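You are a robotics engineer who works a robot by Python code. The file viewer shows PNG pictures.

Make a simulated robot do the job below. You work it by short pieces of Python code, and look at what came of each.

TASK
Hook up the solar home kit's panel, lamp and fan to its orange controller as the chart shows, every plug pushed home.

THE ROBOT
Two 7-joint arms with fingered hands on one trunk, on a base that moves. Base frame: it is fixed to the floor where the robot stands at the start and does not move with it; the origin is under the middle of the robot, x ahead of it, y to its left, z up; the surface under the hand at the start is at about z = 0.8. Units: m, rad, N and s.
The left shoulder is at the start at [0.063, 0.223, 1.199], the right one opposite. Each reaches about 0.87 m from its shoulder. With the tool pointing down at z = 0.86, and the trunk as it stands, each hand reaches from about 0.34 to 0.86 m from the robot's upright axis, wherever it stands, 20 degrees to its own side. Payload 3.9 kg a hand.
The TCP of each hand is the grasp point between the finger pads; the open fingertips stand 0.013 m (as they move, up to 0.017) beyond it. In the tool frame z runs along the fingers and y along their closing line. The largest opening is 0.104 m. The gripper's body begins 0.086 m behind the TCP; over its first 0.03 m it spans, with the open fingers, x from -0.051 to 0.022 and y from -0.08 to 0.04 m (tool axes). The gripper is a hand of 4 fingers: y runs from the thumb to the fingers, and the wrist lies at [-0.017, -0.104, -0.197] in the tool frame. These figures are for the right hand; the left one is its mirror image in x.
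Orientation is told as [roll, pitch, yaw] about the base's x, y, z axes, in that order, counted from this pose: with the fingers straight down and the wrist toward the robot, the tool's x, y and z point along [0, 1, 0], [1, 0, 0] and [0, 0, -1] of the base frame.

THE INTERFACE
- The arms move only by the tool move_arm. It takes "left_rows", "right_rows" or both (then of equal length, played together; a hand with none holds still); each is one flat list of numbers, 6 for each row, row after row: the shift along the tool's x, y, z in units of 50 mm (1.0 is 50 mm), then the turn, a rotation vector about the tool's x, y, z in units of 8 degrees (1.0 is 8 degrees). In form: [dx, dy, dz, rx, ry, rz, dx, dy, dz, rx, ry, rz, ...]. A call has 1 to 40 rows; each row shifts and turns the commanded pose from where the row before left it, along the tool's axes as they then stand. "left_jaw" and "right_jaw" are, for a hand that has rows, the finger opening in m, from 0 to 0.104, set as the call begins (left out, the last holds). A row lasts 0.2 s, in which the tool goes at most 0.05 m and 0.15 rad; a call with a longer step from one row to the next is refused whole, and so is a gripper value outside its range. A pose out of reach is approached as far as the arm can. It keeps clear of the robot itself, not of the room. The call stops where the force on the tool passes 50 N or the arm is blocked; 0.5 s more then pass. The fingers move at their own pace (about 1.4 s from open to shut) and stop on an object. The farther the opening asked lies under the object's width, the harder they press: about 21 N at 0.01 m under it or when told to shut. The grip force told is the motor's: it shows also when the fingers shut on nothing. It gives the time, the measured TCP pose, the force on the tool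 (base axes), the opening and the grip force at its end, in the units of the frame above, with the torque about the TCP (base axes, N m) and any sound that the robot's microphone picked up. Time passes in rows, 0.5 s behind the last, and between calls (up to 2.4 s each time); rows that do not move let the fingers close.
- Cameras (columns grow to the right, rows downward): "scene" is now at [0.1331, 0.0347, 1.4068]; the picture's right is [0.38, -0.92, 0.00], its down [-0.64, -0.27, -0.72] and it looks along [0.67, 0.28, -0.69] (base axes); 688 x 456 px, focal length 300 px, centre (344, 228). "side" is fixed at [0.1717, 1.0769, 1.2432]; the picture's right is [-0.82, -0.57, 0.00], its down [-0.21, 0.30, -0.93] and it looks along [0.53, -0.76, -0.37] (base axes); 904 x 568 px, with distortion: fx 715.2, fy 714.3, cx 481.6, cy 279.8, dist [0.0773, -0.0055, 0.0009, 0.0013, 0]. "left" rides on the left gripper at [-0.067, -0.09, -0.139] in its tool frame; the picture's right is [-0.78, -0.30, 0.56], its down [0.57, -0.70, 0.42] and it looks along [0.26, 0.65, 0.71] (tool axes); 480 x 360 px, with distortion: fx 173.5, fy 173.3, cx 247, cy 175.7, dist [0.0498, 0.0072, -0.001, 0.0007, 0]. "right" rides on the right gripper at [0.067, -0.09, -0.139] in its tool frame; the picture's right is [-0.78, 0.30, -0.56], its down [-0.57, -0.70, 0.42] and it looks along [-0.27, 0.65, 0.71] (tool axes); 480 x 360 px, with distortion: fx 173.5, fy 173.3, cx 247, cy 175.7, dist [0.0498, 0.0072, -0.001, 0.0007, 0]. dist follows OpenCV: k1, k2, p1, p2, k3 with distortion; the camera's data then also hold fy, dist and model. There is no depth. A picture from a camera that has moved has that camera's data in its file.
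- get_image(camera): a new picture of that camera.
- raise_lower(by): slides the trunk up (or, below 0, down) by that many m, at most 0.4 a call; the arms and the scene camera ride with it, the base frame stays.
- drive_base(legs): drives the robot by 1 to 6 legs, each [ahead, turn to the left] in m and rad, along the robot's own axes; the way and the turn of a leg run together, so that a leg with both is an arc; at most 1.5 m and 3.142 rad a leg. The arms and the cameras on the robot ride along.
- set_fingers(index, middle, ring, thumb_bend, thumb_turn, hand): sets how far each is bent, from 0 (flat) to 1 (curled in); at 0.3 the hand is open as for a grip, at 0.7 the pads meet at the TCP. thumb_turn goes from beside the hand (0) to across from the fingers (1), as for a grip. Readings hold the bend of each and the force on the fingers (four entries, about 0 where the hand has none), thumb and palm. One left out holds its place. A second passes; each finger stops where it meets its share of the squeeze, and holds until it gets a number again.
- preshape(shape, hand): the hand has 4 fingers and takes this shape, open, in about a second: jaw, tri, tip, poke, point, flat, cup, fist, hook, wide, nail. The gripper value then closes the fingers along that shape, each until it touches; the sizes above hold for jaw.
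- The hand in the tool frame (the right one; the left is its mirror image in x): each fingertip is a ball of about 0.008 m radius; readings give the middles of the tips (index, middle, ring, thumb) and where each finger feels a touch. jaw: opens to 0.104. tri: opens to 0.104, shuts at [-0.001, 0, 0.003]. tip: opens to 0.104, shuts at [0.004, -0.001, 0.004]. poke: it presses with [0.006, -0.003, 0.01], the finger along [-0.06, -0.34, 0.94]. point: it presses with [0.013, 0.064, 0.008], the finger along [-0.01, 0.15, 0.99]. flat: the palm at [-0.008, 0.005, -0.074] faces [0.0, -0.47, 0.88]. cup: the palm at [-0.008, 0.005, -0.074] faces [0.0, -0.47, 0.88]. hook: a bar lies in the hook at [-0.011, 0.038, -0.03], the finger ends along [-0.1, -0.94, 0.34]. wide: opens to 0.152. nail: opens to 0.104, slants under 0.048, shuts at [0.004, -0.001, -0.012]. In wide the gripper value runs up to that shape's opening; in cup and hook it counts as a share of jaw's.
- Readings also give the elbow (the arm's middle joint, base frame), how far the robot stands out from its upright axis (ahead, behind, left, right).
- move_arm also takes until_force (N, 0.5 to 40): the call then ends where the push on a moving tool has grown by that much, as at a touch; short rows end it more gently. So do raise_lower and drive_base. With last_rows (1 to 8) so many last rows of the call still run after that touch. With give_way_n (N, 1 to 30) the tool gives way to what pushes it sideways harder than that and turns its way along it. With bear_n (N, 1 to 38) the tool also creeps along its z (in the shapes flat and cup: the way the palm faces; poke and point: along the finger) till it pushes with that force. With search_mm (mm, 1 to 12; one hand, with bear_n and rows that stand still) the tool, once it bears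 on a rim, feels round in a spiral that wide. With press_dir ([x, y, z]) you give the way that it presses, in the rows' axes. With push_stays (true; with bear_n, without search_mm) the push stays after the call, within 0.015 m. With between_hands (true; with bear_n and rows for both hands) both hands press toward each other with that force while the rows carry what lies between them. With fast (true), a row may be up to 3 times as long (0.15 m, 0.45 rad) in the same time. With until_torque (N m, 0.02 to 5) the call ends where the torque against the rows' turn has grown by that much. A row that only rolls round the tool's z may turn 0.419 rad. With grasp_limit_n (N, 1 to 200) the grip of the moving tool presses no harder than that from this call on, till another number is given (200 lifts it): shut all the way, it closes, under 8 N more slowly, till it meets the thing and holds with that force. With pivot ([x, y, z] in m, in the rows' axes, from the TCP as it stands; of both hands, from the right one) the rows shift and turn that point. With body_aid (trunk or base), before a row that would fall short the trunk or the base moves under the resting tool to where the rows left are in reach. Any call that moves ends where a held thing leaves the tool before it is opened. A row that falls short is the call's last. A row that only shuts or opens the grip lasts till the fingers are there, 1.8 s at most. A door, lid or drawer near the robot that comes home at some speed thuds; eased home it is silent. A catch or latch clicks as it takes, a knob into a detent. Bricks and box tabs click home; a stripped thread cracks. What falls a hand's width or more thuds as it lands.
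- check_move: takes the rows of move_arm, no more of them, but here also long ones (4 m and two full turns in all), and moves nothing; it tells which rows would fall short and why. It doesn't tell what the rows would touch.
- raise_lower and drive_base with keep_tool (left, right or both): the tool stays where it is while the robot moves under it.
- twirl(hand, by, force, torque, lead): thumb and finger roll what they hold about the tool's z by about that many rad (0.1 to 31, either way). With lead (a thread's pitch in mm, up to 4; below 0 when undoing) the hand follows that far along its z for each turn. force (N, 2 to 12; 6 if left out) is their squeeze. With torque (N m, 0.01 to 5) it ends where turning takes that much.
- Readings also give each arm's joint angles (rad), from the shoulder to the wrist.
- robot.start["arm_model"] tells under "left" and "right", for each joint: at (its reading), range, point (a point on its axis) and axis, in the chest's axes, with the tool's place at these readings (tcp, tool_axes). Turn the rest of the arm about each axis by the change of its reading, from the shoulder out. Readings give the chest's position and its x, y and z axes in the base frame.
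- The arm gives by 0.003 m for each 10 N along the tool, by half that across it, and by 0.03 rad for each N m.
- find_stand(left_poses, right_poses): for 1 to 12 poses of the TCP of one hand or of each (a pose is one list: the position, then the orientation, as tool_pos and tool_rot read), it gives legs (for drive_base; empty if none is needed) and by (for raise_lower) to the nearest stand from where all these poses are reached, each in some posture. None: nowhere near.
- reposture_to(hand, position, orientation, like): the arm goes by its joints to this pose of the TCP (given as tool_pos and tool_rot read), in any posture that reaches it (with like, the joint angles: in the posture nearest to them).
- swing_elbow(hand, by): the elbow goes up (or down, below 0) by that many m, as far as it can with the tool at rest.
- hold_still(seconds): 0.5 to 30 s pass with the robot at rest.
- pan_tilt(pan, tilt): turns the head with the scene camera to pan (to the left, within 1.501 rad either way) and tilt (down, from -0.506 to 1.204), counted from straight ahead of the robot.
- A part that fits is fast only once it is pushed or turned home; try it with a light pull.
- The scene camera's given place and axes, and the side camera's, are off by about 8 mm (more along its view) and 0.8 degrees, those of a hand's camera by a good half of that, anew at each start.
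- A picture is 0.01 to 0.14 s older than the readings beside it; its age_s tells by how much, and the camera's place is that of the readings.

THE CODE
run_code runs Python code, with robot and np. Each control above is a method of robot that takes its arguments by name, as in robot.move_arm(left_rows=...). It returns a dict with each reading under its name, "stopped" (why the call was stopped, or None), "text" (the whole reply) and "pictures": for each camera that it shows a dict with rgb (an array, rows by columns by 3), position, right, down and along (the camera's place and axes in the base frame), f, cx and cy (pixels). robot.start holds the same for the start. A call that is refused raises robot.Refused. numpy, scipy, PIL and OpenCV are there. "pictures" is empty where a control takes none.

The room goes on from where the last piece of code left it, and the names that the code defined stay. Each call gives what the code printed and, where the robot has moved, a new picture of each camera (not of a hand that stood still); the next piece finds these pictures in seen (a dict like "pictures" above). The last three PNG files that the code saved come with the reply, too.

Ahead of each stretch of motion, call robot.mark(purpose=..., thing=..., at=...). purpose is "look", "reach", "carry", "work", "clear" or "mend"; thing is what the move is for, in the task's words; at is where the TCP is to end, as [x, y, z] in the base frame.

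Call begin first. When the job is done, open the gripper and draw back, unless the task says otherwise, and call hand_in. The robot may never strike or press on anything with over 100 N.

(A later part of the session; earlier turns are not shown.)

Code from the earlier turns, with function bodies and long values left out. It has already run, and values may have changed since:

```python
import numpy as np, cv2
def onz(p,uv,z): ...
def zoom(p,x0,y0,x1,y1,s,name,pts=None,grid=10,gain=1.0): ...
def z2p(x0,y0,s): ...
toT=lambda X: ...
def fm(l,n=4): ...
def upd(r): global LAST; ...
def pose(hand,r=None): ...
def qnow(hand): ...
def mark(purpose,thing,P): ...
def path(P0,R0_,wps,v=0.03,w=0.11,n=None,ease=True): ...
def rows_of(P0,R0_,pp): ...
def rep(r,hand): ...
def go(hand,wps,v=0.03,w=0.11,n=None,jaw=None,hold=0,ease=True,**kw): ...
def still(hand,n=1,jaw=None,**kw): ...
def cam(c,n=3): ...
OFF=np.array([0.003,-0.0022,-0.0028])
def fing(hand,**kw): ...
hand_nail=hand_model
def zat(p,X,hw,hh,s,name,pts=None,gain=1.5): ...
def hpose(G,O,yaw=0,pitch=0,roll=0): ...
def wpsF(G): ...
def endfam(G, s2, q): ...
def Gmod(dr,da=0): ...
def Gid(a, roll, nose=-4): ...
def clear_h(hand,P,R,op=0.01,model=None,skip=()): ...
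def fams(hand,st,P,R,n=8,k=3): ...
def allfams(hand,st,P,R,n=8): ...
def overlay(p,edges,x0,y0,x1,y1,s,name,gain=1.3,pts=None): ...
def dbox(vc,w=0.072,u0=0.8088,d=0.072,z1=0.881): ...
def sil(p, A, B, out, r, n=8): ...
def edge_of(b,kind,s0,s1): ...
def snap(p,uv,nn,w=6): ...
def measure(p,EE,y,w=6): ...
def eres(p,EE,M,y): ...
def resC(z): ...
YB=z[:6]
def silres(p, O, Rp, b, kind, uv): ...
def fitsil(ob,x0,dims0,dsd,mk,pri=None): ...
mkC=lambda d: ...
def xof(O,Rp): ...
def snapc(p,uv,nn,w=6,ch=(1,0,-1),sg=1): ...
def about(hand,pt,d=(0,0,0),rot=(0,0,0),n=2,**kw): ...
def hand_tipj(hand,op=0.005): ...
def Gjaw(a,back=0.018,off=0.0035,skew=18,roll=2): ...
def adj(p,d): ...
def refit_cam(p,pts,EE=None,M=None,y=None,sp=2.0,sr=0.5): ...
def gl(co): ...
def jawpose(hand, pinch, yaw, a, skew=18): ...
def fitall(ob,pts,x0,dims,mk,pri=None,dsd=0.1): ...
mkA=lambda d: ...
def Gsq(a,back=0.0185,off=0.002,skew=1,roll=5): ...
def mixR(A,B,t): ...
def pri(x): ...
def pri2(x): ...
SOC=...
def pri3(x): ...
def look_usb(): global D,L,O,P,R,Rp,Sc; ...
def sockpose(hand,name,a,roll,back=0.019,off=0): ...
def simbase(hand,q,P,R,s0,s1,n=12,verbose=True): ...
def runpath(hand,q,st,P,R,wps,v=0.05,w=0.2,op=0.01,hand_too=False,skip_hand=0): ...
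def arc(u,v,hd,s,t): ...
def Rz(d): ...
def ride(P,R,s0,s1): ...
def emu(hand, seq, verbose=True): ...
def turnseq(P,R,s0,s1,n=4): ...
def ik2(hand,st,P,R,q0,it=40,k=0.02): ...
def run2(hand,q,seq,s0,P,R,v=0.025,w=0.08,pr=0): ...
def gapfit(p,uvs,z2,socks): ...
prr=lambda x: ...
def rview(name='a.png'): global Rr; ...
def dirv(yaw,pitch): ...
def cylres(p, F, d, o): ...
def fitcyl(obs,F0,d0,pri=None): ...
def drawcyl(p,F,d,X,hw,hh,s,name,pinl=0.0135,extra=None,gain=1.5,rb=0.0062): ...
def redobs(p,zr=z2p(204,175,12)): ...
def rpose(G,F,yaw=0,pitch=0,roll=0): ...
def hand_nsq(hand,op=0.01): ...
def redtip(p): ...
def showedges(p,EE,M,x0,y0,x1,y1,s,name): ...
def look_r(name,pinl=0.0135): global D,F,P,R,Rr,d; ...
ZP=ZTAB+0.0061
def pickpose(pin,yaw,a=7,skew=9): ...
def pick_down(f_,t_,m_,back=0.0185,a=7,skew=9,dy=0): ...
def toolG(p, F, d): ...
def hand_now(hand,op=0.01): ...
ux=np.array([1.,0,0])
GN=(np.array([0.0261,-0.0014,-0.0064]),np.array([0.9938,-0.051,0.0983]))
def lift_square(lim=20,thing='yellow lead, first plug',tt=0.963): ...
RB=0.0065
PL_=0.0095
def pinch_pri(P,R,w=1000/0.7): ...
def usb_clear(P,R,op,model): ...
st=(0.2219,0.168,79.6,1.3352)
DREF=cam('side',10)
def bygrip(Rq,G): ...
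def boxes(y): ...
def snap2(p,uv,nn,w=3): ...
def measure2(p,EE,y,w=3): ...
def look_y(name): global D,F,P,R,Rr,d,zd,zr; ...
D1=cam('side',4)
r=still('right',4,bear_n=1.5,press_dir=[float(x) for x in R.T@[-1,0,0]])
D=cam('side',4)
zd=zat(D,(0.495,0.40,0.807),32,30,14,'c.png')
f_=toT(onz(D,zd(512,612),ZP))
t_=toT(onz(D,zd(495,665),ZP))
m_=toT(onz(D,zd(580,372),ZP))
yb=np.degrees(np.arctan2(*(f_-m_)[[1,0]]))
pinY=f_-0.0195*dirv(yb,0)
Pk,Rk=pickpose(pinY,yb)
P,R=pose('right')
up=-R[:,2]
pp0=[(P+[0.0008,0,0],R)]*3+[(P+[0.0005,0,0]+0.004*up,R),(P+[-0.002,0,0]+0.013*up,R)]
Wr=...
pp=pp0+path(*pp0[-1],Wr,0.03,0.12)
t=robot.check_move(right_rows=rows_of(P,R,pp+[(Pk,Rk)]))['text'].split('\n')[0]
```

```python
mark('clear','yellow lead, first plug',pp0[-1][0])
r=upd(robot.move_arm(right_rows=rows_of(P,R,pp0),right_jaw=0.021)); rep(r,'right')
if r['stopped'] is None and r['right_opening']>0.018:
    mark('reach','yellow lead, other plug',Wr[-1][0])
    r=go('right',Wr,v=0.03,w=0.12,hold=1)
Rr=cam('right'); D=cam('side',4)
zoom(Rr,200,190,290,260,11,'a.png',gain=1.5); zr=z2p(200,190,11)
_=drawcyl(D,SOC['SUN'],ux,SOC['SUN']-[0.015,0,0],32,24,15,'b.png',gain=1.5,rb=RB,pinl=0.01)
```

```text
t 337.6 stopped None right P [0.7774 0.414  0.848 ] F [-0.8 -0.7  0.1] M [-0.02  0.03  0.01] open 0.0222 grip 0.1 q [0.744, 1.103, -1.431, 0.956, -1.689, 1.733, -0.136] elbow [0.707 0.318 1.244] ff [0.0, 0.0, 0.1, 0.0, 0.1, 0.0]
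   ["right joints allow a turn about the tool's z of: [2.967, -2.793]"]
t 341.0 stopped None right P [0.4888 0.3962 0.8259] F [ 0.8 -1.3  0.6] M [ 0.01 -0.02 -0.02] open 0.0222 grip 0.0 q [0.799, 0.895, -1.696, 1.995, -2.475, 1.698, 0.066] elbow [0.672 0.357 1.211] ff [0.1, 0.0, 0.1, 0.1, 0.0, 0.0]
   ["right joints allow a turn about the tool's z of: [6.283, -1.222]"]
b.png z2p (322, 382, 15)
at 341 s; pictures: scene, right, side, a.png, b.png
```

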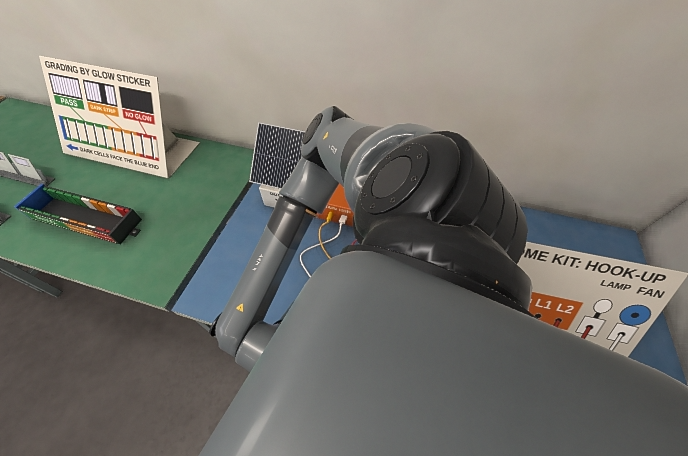

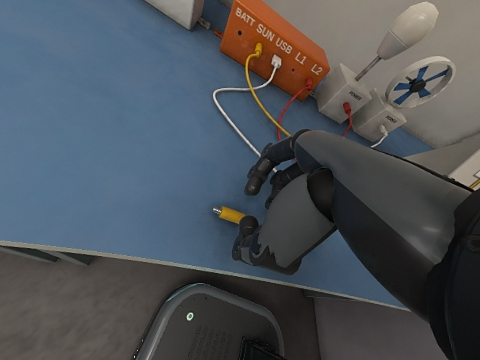

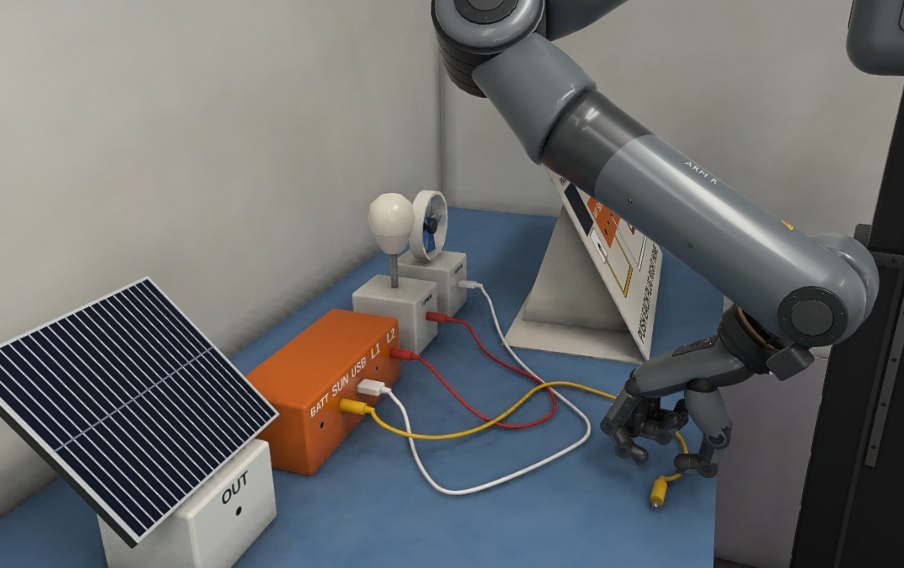

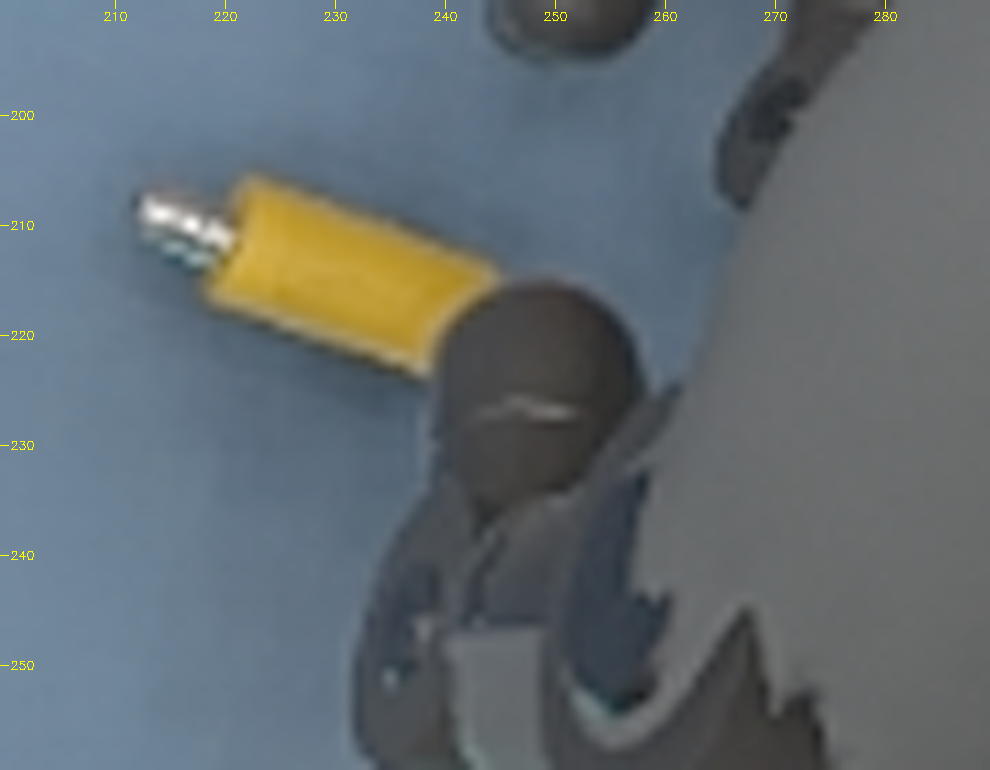

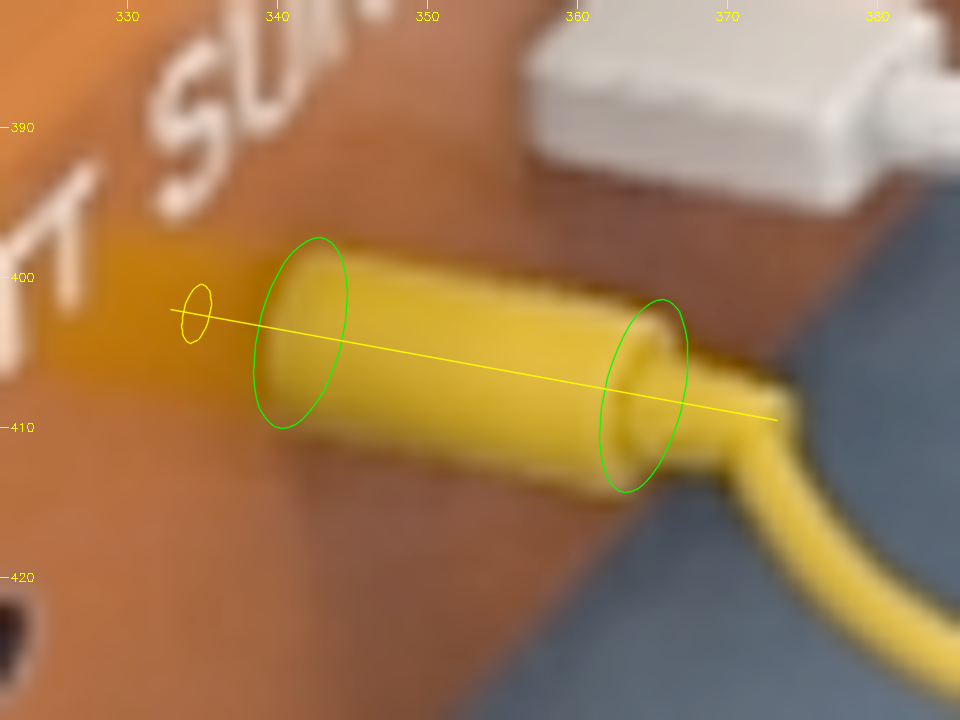

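```python
f_=toT(onz(Rr,zr(231,238),ZP)); t_=toT(onz(Rr,zr(134,207),ZP)); m_=toT(onz(Rr,zr(462,321),ZP)); print(f_,t_,m_)
mark('reach','yellow lead, other plug',pickpose(f_-0.0185*dirv(86,0),86)[0])
r,pin=pick_down(f_,t_,m_,dy=-0.0006)
zr=rview('a.png'); D=cam('side',3)
zd=zat(D,(0.49,0.395,0.81),45,35,11,'b.png')
```

```text
[0.4896 0.4171 0.8071] [0.4899 0.4267 0.8071] [0.4879 0.3927 0.8071]
yaw 86.64736312300683 pinch [0.4883 0.3986 0.8071] [0.4888 0.3953 0.7956]
t 343.7 stopped stopped in row 9 (right hand): the force on the tool changed by as much as was asked; the commanded pose now lies on the row's line, as far along as the tool got right P [0.489  0.3957 0.7952] F [ 0.1 -0.   1.7] M [-0.03  0.06 -0.02] open 0.0217 grip 0.1 q [0.766, 0.834, -1.721, 1.894, -2.522, 1.656, 0.059] elbow [0.659 0.355 1.193] ff [0.0, 0.0, 0.0, 0.0, 1.9, 0.1]
   ['right_touch: [-, -, -, [-0.0013, -0.0182, -0.0052]]', "right joints allow a turn about the tool's z of: [6.283, -1.047]"]
[array([0.5082, 0.3994, 0.8081]), array([0.4706, 0.3997, 0.8083])]
b.png z2p (613, 447, 11)
at 344 s; pictures: scene, right, side, a.png, b.png
```

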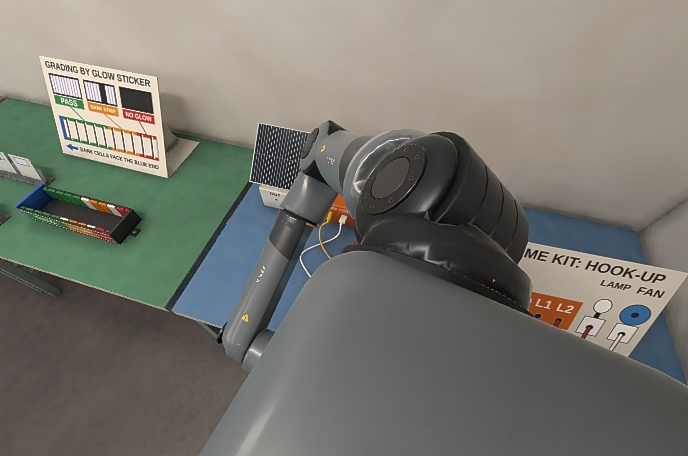

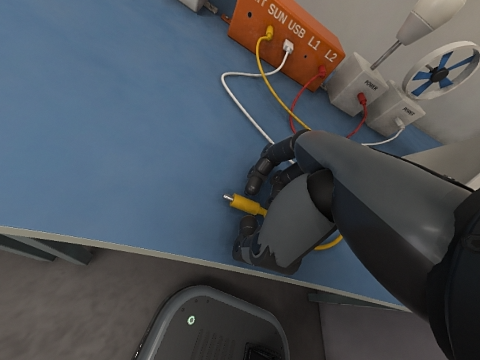

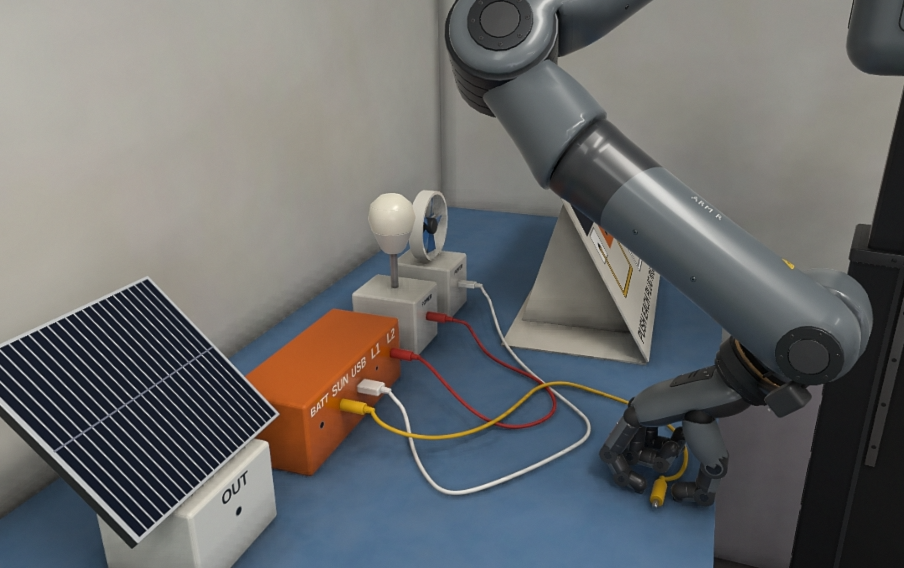

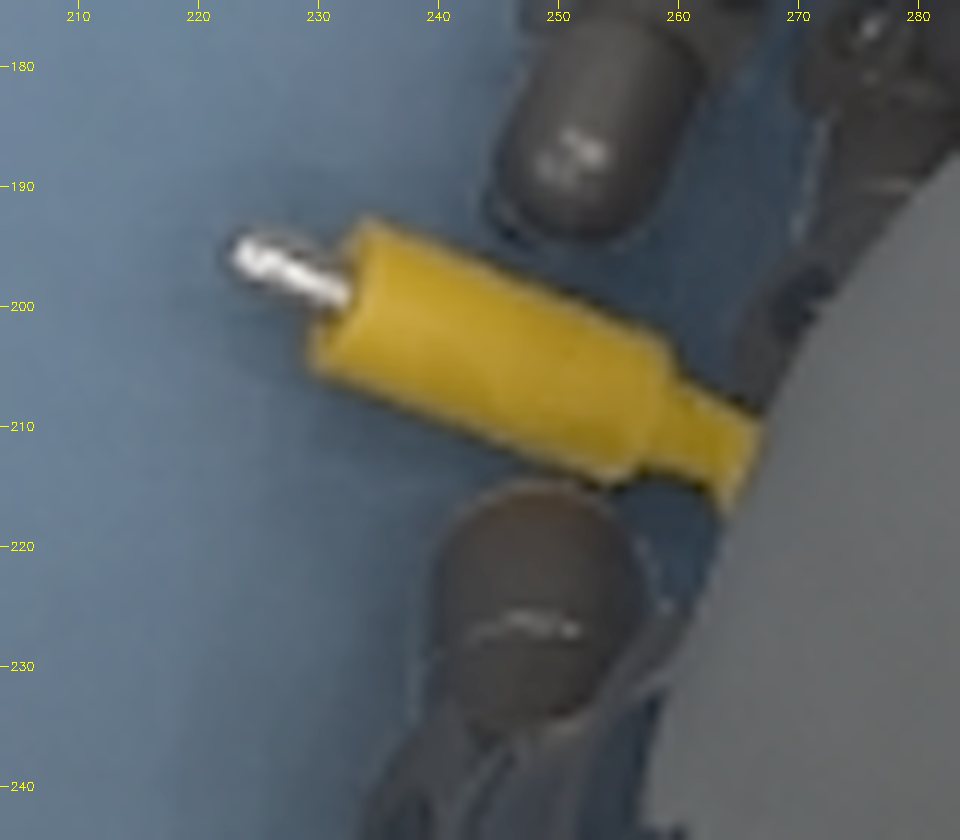

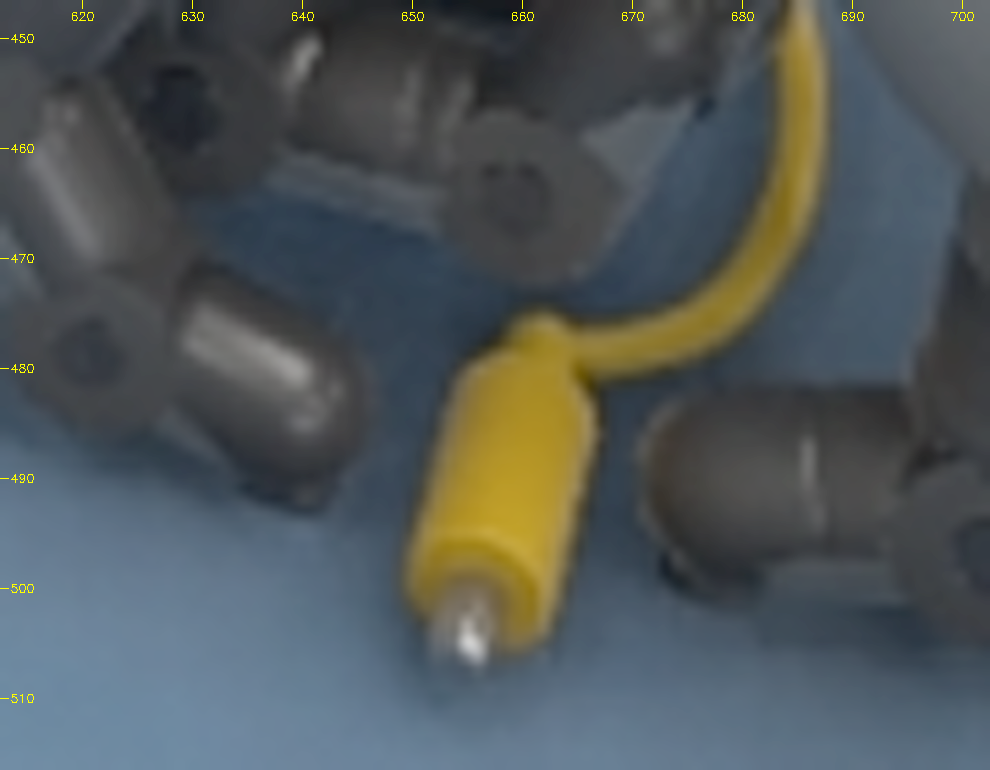

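```python
P,R=pose('right')
r=still('right',3,jaw=0.0,grasp_limit_n=6,bear_n=3,press_dir=[float(x) for x in R.T@np.array([0,0,-1.])]); print(r['right_fingertips'],r['right_bend'])
zr=rview('c.png')
if 0.006<r['right_opening']<0.012 and r['right_finger forces'][0]>3 and r['right_finger forces'][4]>3:
    r=lift_square(20,'yellow lead, other plug',0.997)
zr=rview('a.png'); D=cam('side',4); P,R=pose('right')
zd=zat(D,P+R@GN[0],32,24,15,'b.png')
```

```text
t 345.7 stopped None right P [0.4885 0.3949 0.7949] F [0.4 0.4 4.3] M [ 0.02 -0.04 -0.01] open 0.0073 grip 5.7 q [0.764, 0.833, -1.723, 1.892, -2.522, 1.656, 0.059] elbow [0.662 0.356 1.191] ff [6.8, 0.0, 0.0, 0.0, 5.7, 0.1]
   ['left_mean force: [-0.08, -0.24, -0.04]', 'right_mean force: [0.31, 0.38, 4.06]', 'right_touch: [[0.0062, 0.005, -0.0092], -, -, [0.0025, -0.0091, -0.0111]]', "right joints allow a turn about the tool's z of: [6.283, -1.047]"]
[[0.0071, 0.0085, -0.0122], [-0.0108, -0.0029, -0.057], [-0.0305, -0.0049, -0.0633], [-0.0002, -0.0142, -0.0138]] [0.75, 1.0, 1.0, 0.5, 1.0]
t 347.6 stopped None right P [0.4899 0.3948 0.8145] F [0.4 0.1 0. ] M [0.03 0.02 0.  ] open 0.0041 grip 20.2 q [0.791, 0.869, -1.716, 1.957, -2.501, 1.684, 0.065] elbow [0.666 0.357 1.202] ff [16.9, 0.0, 0.0, 0.1, 16.6, 0.0]
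   ['right_touch: [[0.0059, 0.0018, -0.0119], -, -, [0.001, -0.0079, -0.0138]]', "right joints allow a turn about the tool's z of: [6.283, -1.222]"]
[[0.0081, 0.0073, -0.012], [-0.0112, -0.0022, -0.0577], [-0.0303, -0.0039, -0.0631], [-0.0024, -0.0126, -0.0131]]
tips [0.0081, 0.0073, -0.012] [0.0086, -0.0135, -0.0128] bend [0.75, 1.0, 1.0, 0.5, 0.95] open 0.0067 ff [18.1, 0.1, 0.0, 0.1, 17.2, 0.1] touch [[0.0081, 0.0036, -0.01], None, None, [0.0091, -0.0093, -0.0119]] grip 17.6 None
t 348.5 stopped None right P [0.4895 0.3947 0.8144] F [-0.   0.3 -0.3] M [-0.03 -0.02 -0.01] open 0.0067 grip 17.6 q [0.789, 0.867, -1.716, 1.957, -2.501, 1.684, 0.065] elbow [0.666 0.356 1.2  ] ff [18.1, 0.1, 0.0, 0.1, 17.2, 0.1]
   ['left_mean force: [0.01, 0.0, 0.02]', 'right_mean force: [0.07, 0.37, -0.19]', 'right_touch: [[0.0081, 0.0036, -0.01], -, -, [0.0091, -0.0093, -0.0119]]']
b.png z2p (621, 461, 15)
at 349 s; pictures: scene, right, side, c.png, a.png, b.png
```

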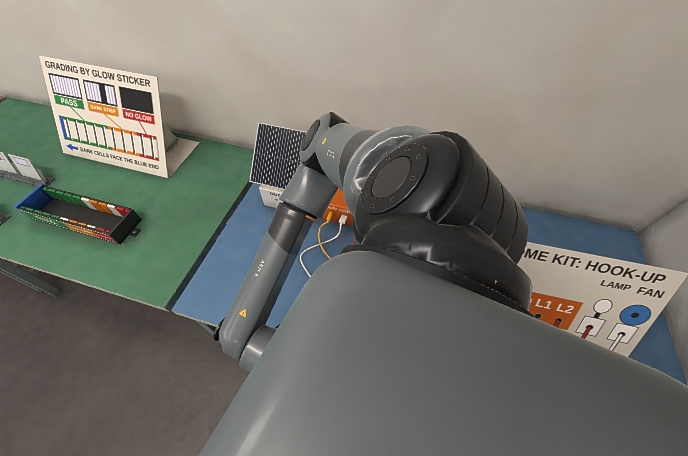

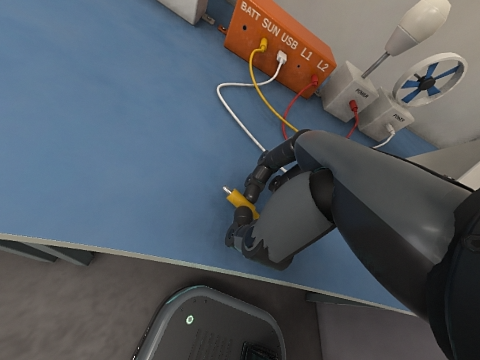

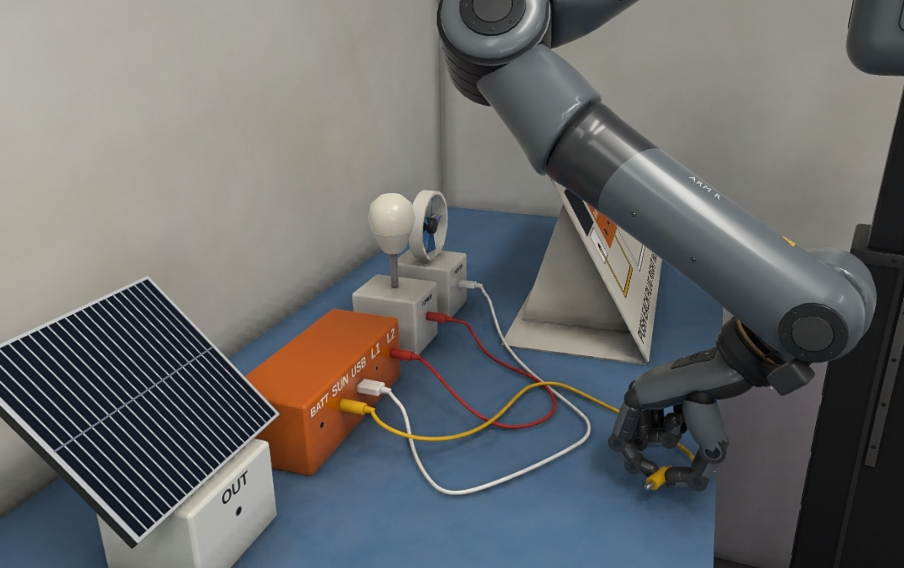

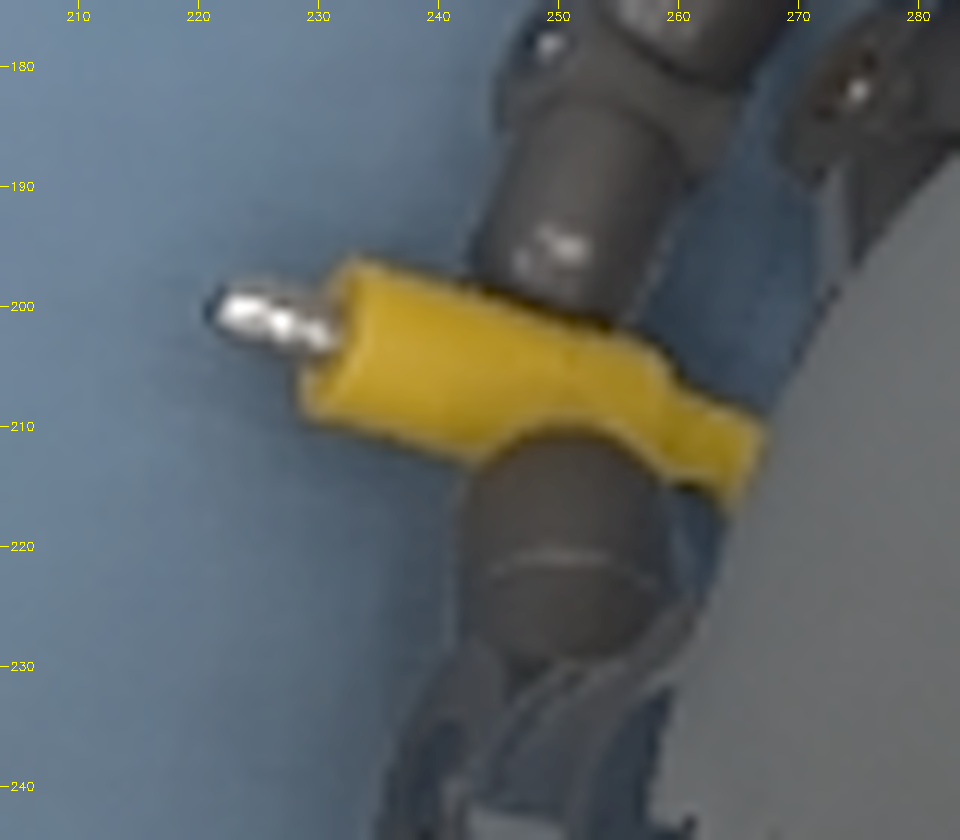

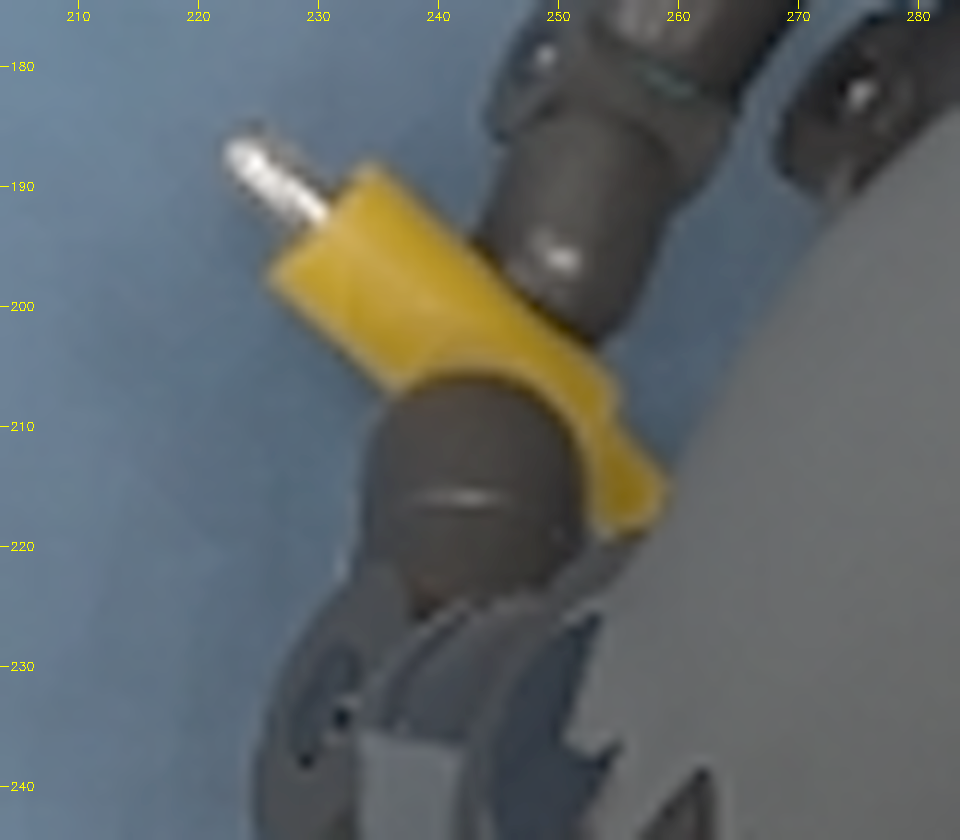

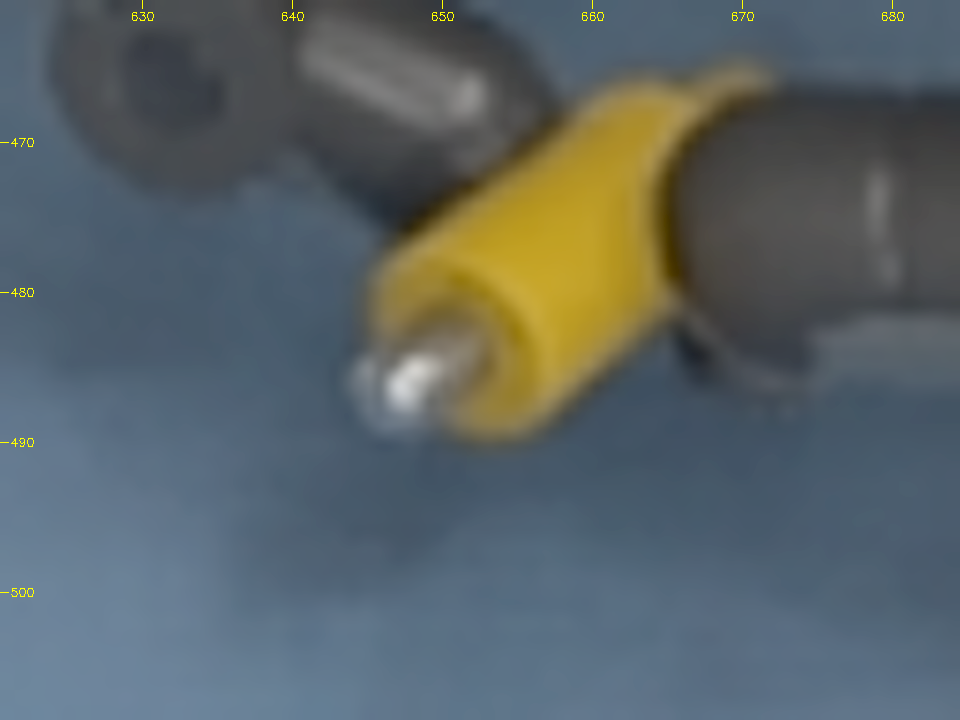

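```python
RB=0.0061
obs=[(Rr,('sil',zr(*uv),RB),1) for uv in((385,165),(465,240),(608,374),(270,283),(383,390))]+[(Rr,('pt',zr(226,140),0.0098),1),(Rr,('pt',zr(322,218),0),1),(Rr,('pt',zr(642,518),-0.036),0.5)]
obs+=[(D,('sil',zd(*uv),RB),0.7) for uv in((390,245),(480,178),(590,102),(545,413),(662,307))]+[(D,('pt',zd(388,394),0.0095),0.7),(D,('pt',zd(462,348),0),0.7)]
F,d=fitcyl(obs,P+R@GN[0],R@np.array([0.98,0.15,0.1]),pinch_pri(P,R))
GR=toolG(Rr,F,d); print(GR)
drawcyl(Rr,F,d,F-0.012*d,40,35,12,'a.png',pinl=PL_,rb=RB); drawcyl(D,F,d,F-0.005*d,32,24,15,'b.png',pinl=PL_,rb=RB)
for ro in (-10,0,10,15,20,25,35):
    P1,R1=rpose(GR,SOC['OUT'],0,0,ro)
    o=run2('right',qnow('right'),[(st,)+rpose(GR,[0.62,0.52,0.88],50,0,ro/2),(st,P1,R1)],st,P,R)
    print(ro,np.round(P1,4),fm(clear_h('right',P1,R1,0.006,hand_now),5),'| open',fm(clear_h('right',P1,R1,0.021,hand_nail),2),None if o[0] is None else np.round(o[0],2),o[1:3],'cam',np.round(P1+R1@Rr['tool']['position'],3))
```

```text
fit [495.6 419.2 826.8  65.7   2.9] sd [0.2 0.2 0.3 0.7 0.9] 
res [ 0.5  0.3 -0.1 -0.3  0.1 -0.5 -0.4 -0.4  0.3  1.   0.5 -0.2 -0.4 -0.8  0.5  0.3 -0.4 -0.2 -0.1 -1.1 -0.6  0.3  0.5]
(array([ 0.0266,  0.0005, -0.0093]), array([0.9772, 0.2018, 0.0663]))
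a.png z2p (199, 166, 12)
b.png z2p (621, 455, 15)
-10 [0.7847 0.5804 0.8357] index/panel -3 thumb/panel 11 curl/panel 25 palm/panel 32 thumb/table 38 | open index/panel -4 thumb/panel 21 None (-1, (0.1212, 'hous/panel', 1)) cam [0.822 0.7   0.958]
0 [0.7847 0.5822 0.8347] index/panel -3 thumb/panel 11 curl/panel 25 palm/panel 29 index/table 38 | open index/panel -4 thumb/panel 21 [ 0.92  0.7  -1.34  0.3  -1.81  1.56 -0.55] (0.2602046512684133, (0.0897, 'hous/panel', 1)) cam [0.822 0.678 0.976]
10 [0.7847 0.5842 0.8341] index/panel -3 thumb/panel 11 curl/panel 24 palm/panel 24 index/table 36 | open index/panel -4 thumb/panel 21 [ 0.85  0.94 -1.33  0.7  -1.75  1.41 -0.36] (0.35799654202625986, (0.0894, 'hous/panel', 1)) cam [0.822 0.654 0.99 ]
15 [0.7847 0.5852 0.8339] index/panel -3 thumb/panel 11 palm/panel 21 curl/panel 24 index/table 33 | open index/panel -3 thumb/panel 21 [ 0.83  1.02 -1.33  0.83 -1.73  1.32 -0.31] (0.36422793047548496, (0.0901, 'hous/panel', 1)) cam [0.822 0.641 0.995]
20 [0.7847 0.5863 0.8338] index/panel -3 thumb/panel 11 palm/panel 18 curl/panel 24 index/table 31 | open index/panel -3 palm/panel 18 [ 0.8   1.09 -1.34  0.93 -1.71  1.22 -0.26] (0.3704821912730023, (0.0904, 'hous/panel', 1)) cam [0.822 0.628 1.   ]
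25 [0.7847 0.5873 0.8338] index/panel -3 thumb/panel 11 palm/panel 15 curl/panel 24 index/table 29 | open index/panel -3 palm/panel 15 [ 0.78  1.15 -1.35  1.02 -1.7   1.12 -0.22] (0.3767594730328909, (0.0902, 'hous/panel', 1)) cam [0.822 0.615 1.003]
35 [0.7847 0.5894 0.834 ] index/panel -3 palm/panel 11 thumb/panel 11 curl/panel 24 index/table 25 | open index/panel -3 palm/panel 11 [ 0.73  1.25 -1.37  1.16 -1.7   0.9  -0.14] (0.38938376141642617, (0.088, 'hous/panel', 1)) cam [0.822 0.587 1.005]
at 349 s; pictures: a.png, b.png
```

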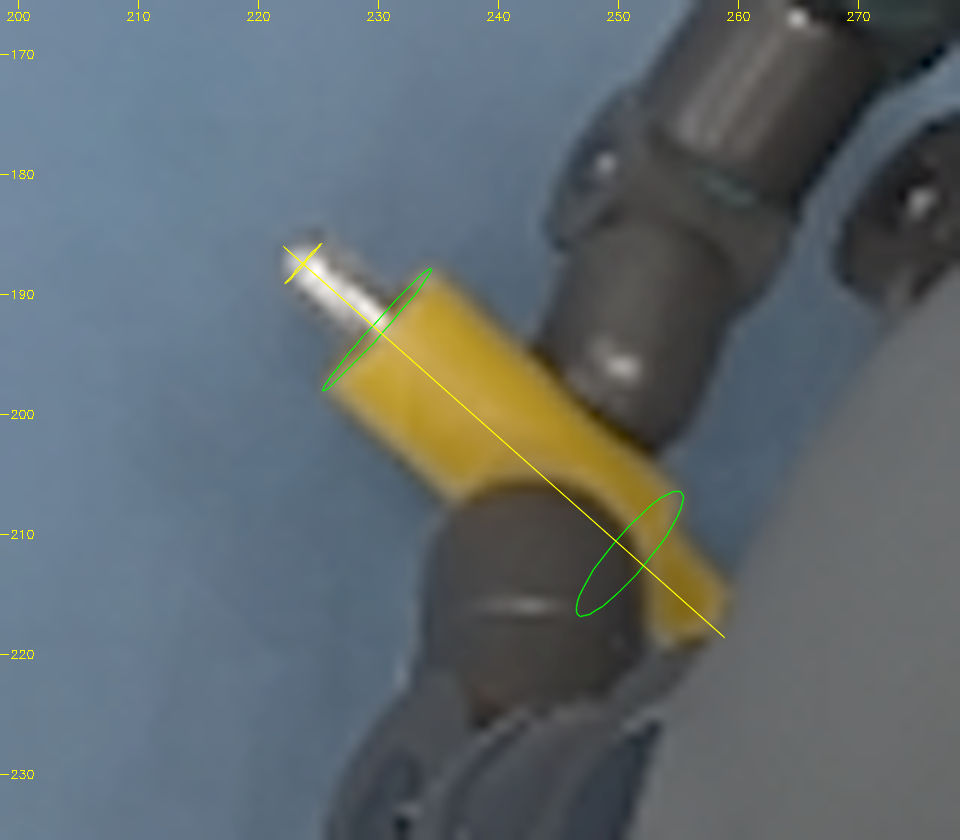

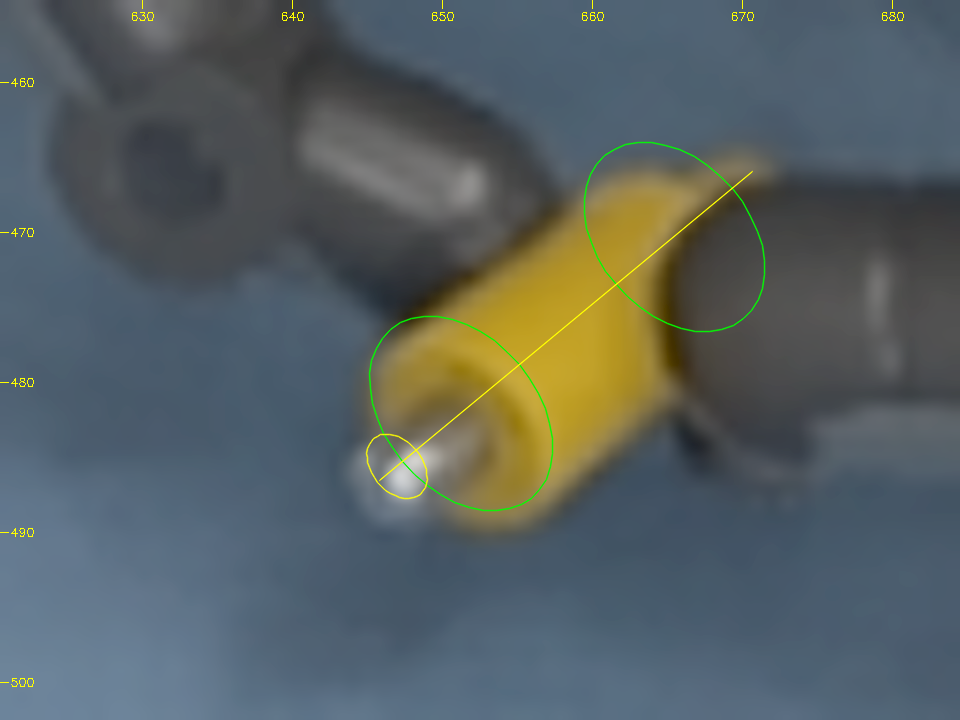

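```python
r=fing('right',thumb_turn=0.981); rep(r,'right')
zr=rview('a.png'); D=cam('side',4); P,R=pose('right')
zd=zat(D,P+R@GN[0],32,24,15,'b.png')
```

```text
tips [0.0083, 0.0061, -0.0104] [0.0062, -0.0141, -0.0128] bend [0.75, 1.0, 1.0, 0.5, 0.98] open 0.0063 ff [17.7, 0.0, 0.1, 0.0, 18.3, 0.0] touch [[0.008, 0.0027, -0.0089], None, None, [0.0061, -0.0076, -0.0105]] grip 17.8 None
t 349.4 stopped None right P [0.4895 0.3947 0.8144] F [ 0.2 -0.2  0.9] M [0. 0. 0.] open 0.0063 grip 17.8 q [0.789, 0.867, -1.716, 1.957, -2.501, 1.684, 0.065] elbow [0.666 0.356 1.2  ] ff [17.7, 0.0, 0.1, 0.0, 18.3, 0.0]
   ['left_mean force: [-0.07, -0.41, -0.06]', 'right_mean force: [0.13, 0.2, -0.34]', 'right_touch: [[0.008, 0.0027, -0.0089], -, -, [0.0061, -0.0076, -0.0105]]']
b.png z2p (621, 461, 15)
at 350 s; pictures: scene, side, a.png, b.png
```

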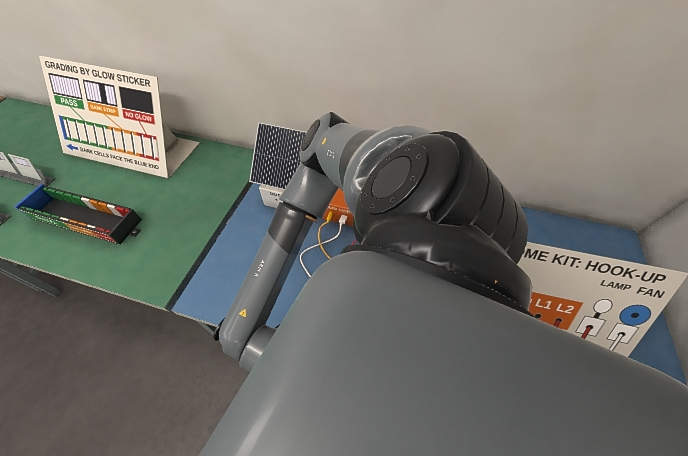

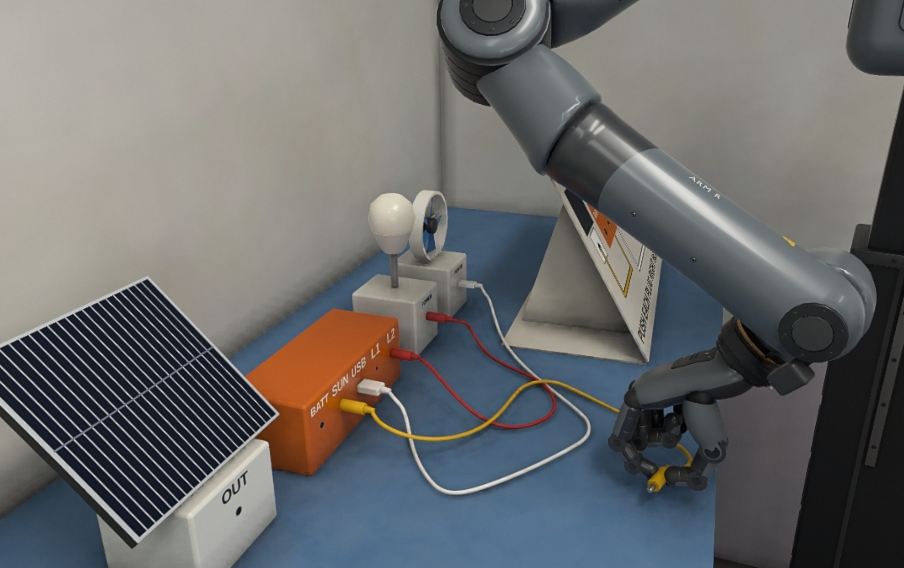

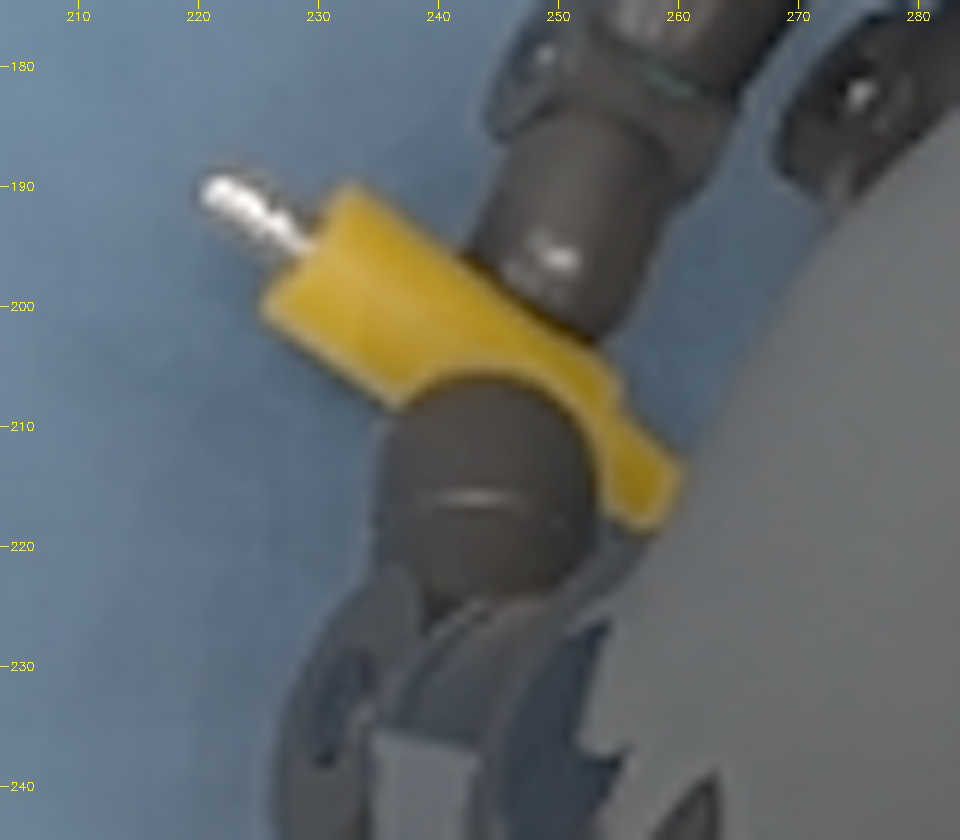

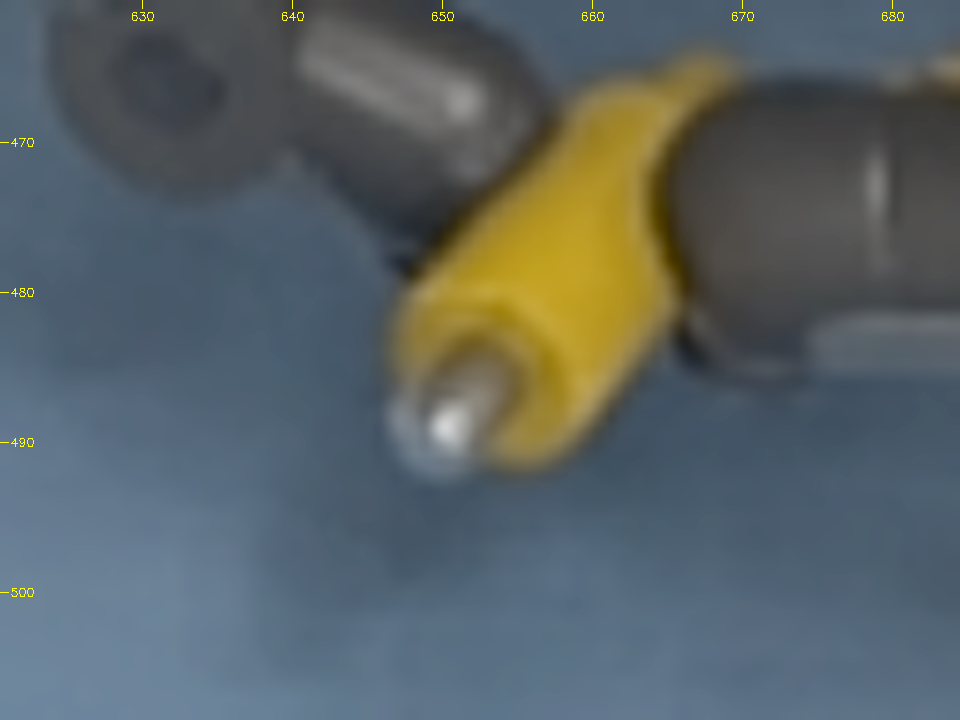

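```python
obs=[(Rr,('sil',zr(*uv),RB),1) for uv in((362,184),(465,255),(608,366),(265,318),(385,405))]+[(Rr,('pt',zr(198,178),0.0098),1),(Rr,('pt',zr(305,247),0),1),(Rr,('pt',zr(662,502),-0.036),0.5)]
obs+=[(D,('sil',zd(*uv),RB),0.7) for uv in((408,290),(490,195),(560,118),(578,445),(668,322))]+[(D,('pt',zd(436,432),0.0095),0.7),(D,('pt',zd(480,378),0),0.7)]
F,d=fitcyl(obs,P+R@GN[0],R@np.array([0.98,0.05,0.1]),pinch_pri(P,R))
GR=toolG(Rr,F,d); print(GR)
drawcyl(Rr,F,d,F-0.012*d,40,35,12,'a.png',pinl=PL_,rb=RB)
for ro in (0,10,15,20,25,35):
    P1,R1=rpose(GR,SOC['OUT'],0,0,ro)
    o=run2('right',qnow('right'),[(st,)+rpose(GR,[0.62,0.52,0.88],50,0,ro/2),(st,P1,R1)],st,P,R)
    print(ro,np.round(P1,4),fm(clear_h('right',P1,R1,0.006,hand_now),5),'| open',fm(clear_h('right',P1,R1,0.021,hand_nail),2),None if o[0] is None else np.round(o[0],2),o[1:3],'cam',np.round(P1+R1@Rr['tool']['position'],3))
print(OFF)
_b3=boxes
PAN=[0.537,0.637,0.8102]
def boxes(y):
    b=_b3(y); z0,z1,r=b['lamp'][4:7]; b['pan']=(PAN[2],0.90,PAN[0],PAN[1],z0,z1,r); return b
EP=[('pan','--*',0.808,0.87),('pan','-*-',0.545,0.59),('pan','*-+',0.814,0.82)]
Md=measure2(DREF,EP,YB,w=3); print([np.round(e.mean(),2) for e in eres(DREF,EP,Md,YB)],[np.round(e.std(),2) for e in eres(DREF,EP,Md,YB)])
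showedges(DREF,EP,Md,90,400,300,568,5,'b.png')
```

```text
fit [493.9 419.6 825.3  73.2   2. ] sd [0.2 0.2 0.3 0.6 0.9] 
res [ 0.5  0.6 -0.2 -0.3  0.  -0.3 -0.2 -0.3  0.1  0.5  0.2 -0.2 -0.4 -0.7  0.6  0.5 -0.4  0.   0.4 -1.1 -0.4  0.1  0.4]
(array([ 0.0264, -0.0014, -0.0077]), array([0.9936, 0.0728, 0.0864]))
a.png z2p (199, 167, 12)
0 [0.7847 0.5838 0.8358] index/panel 3 thumb/panel 12 curl/panel 27 palm/panel 32 index/table 39 | open index/panel 2 thumb/panel 18 None (-1, (0.0985, 'hous/panel', 1)) cam [0.832 0.674 0.978]
10 [0.7847 0.5856 0.8354] index/panel 3 thumb/panel 12 curl/panel 27 palm/panel 28 index/table 37 | open index/panel 3 thumb/panel 18 [ 0.85  0.9  -1.29  0.62 -1.72  1.45 -0.31] (0.3549664383151758, (0.0827, 'hous/panel', 1)) cam [0.832 0.65  0.991]
15 [0.7847 0.5865 0.8353] index/panel 3 thumb/panel 12 palm/panel 25 curl/panel 27 index/table 35 | open index/panel 3 thumb/panel 18 [ 0.82  0.99 -1.29  0.76 -1.69  1.36 -0.25] (0.3614173652304076, (0.0831, 'hous/panel', 1)) cam [0.832 0.637 0.996]
20 [0.7847 0.5874 0.8353] index/panel 3 thumb/panel 12 palm/panel 22 curl/panel 27 index/table 32 | open index/panel 3 thumb/panel 18 [ 0.79  1.06 -1.29  0.88 -1.67  1.26 -0.21] (0.3678961409171584, (0.0834, 'hous/panel', 1)) cam [0.832 0.623 1.   ]
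25 [0.7847 0.5883 0.8354] index/panel 3 thumb/panel 12 palm/panel 18 curl/panel 27 index/table 30 | open index/panel 3 thumb/panel 18 [ 0.76  1.13 -1.3   0.97 -1.65  1.15 -0.17] (0.37440297089164143, (0.0832, 'hous/panel', 1)) cam [0.832 0.61  1.003]
35 [0.7847 0.5901 0.8358] index/panel 3 thumb/panel 12 palm/panel 15 index/table 26 curl/panel 27 | open index/panel 3 palm/panel 15 [ 0.7   1.23 -1.31  1.12 -1.62  0.93 -0.11] (0.38750167603687236, (0.0808, 'hous/panel', 1)) cam [0.832 0.582 1.004]
[ 0.003  -0.0022 -0.0028]
[np.float64(-0.79), np.float64(-0.22), np.float64(-0.54)] [np.float64(0.13), np.float64(0.07), np.float64(0.14)]
at 350 s; pictures: a.png, b.png
```

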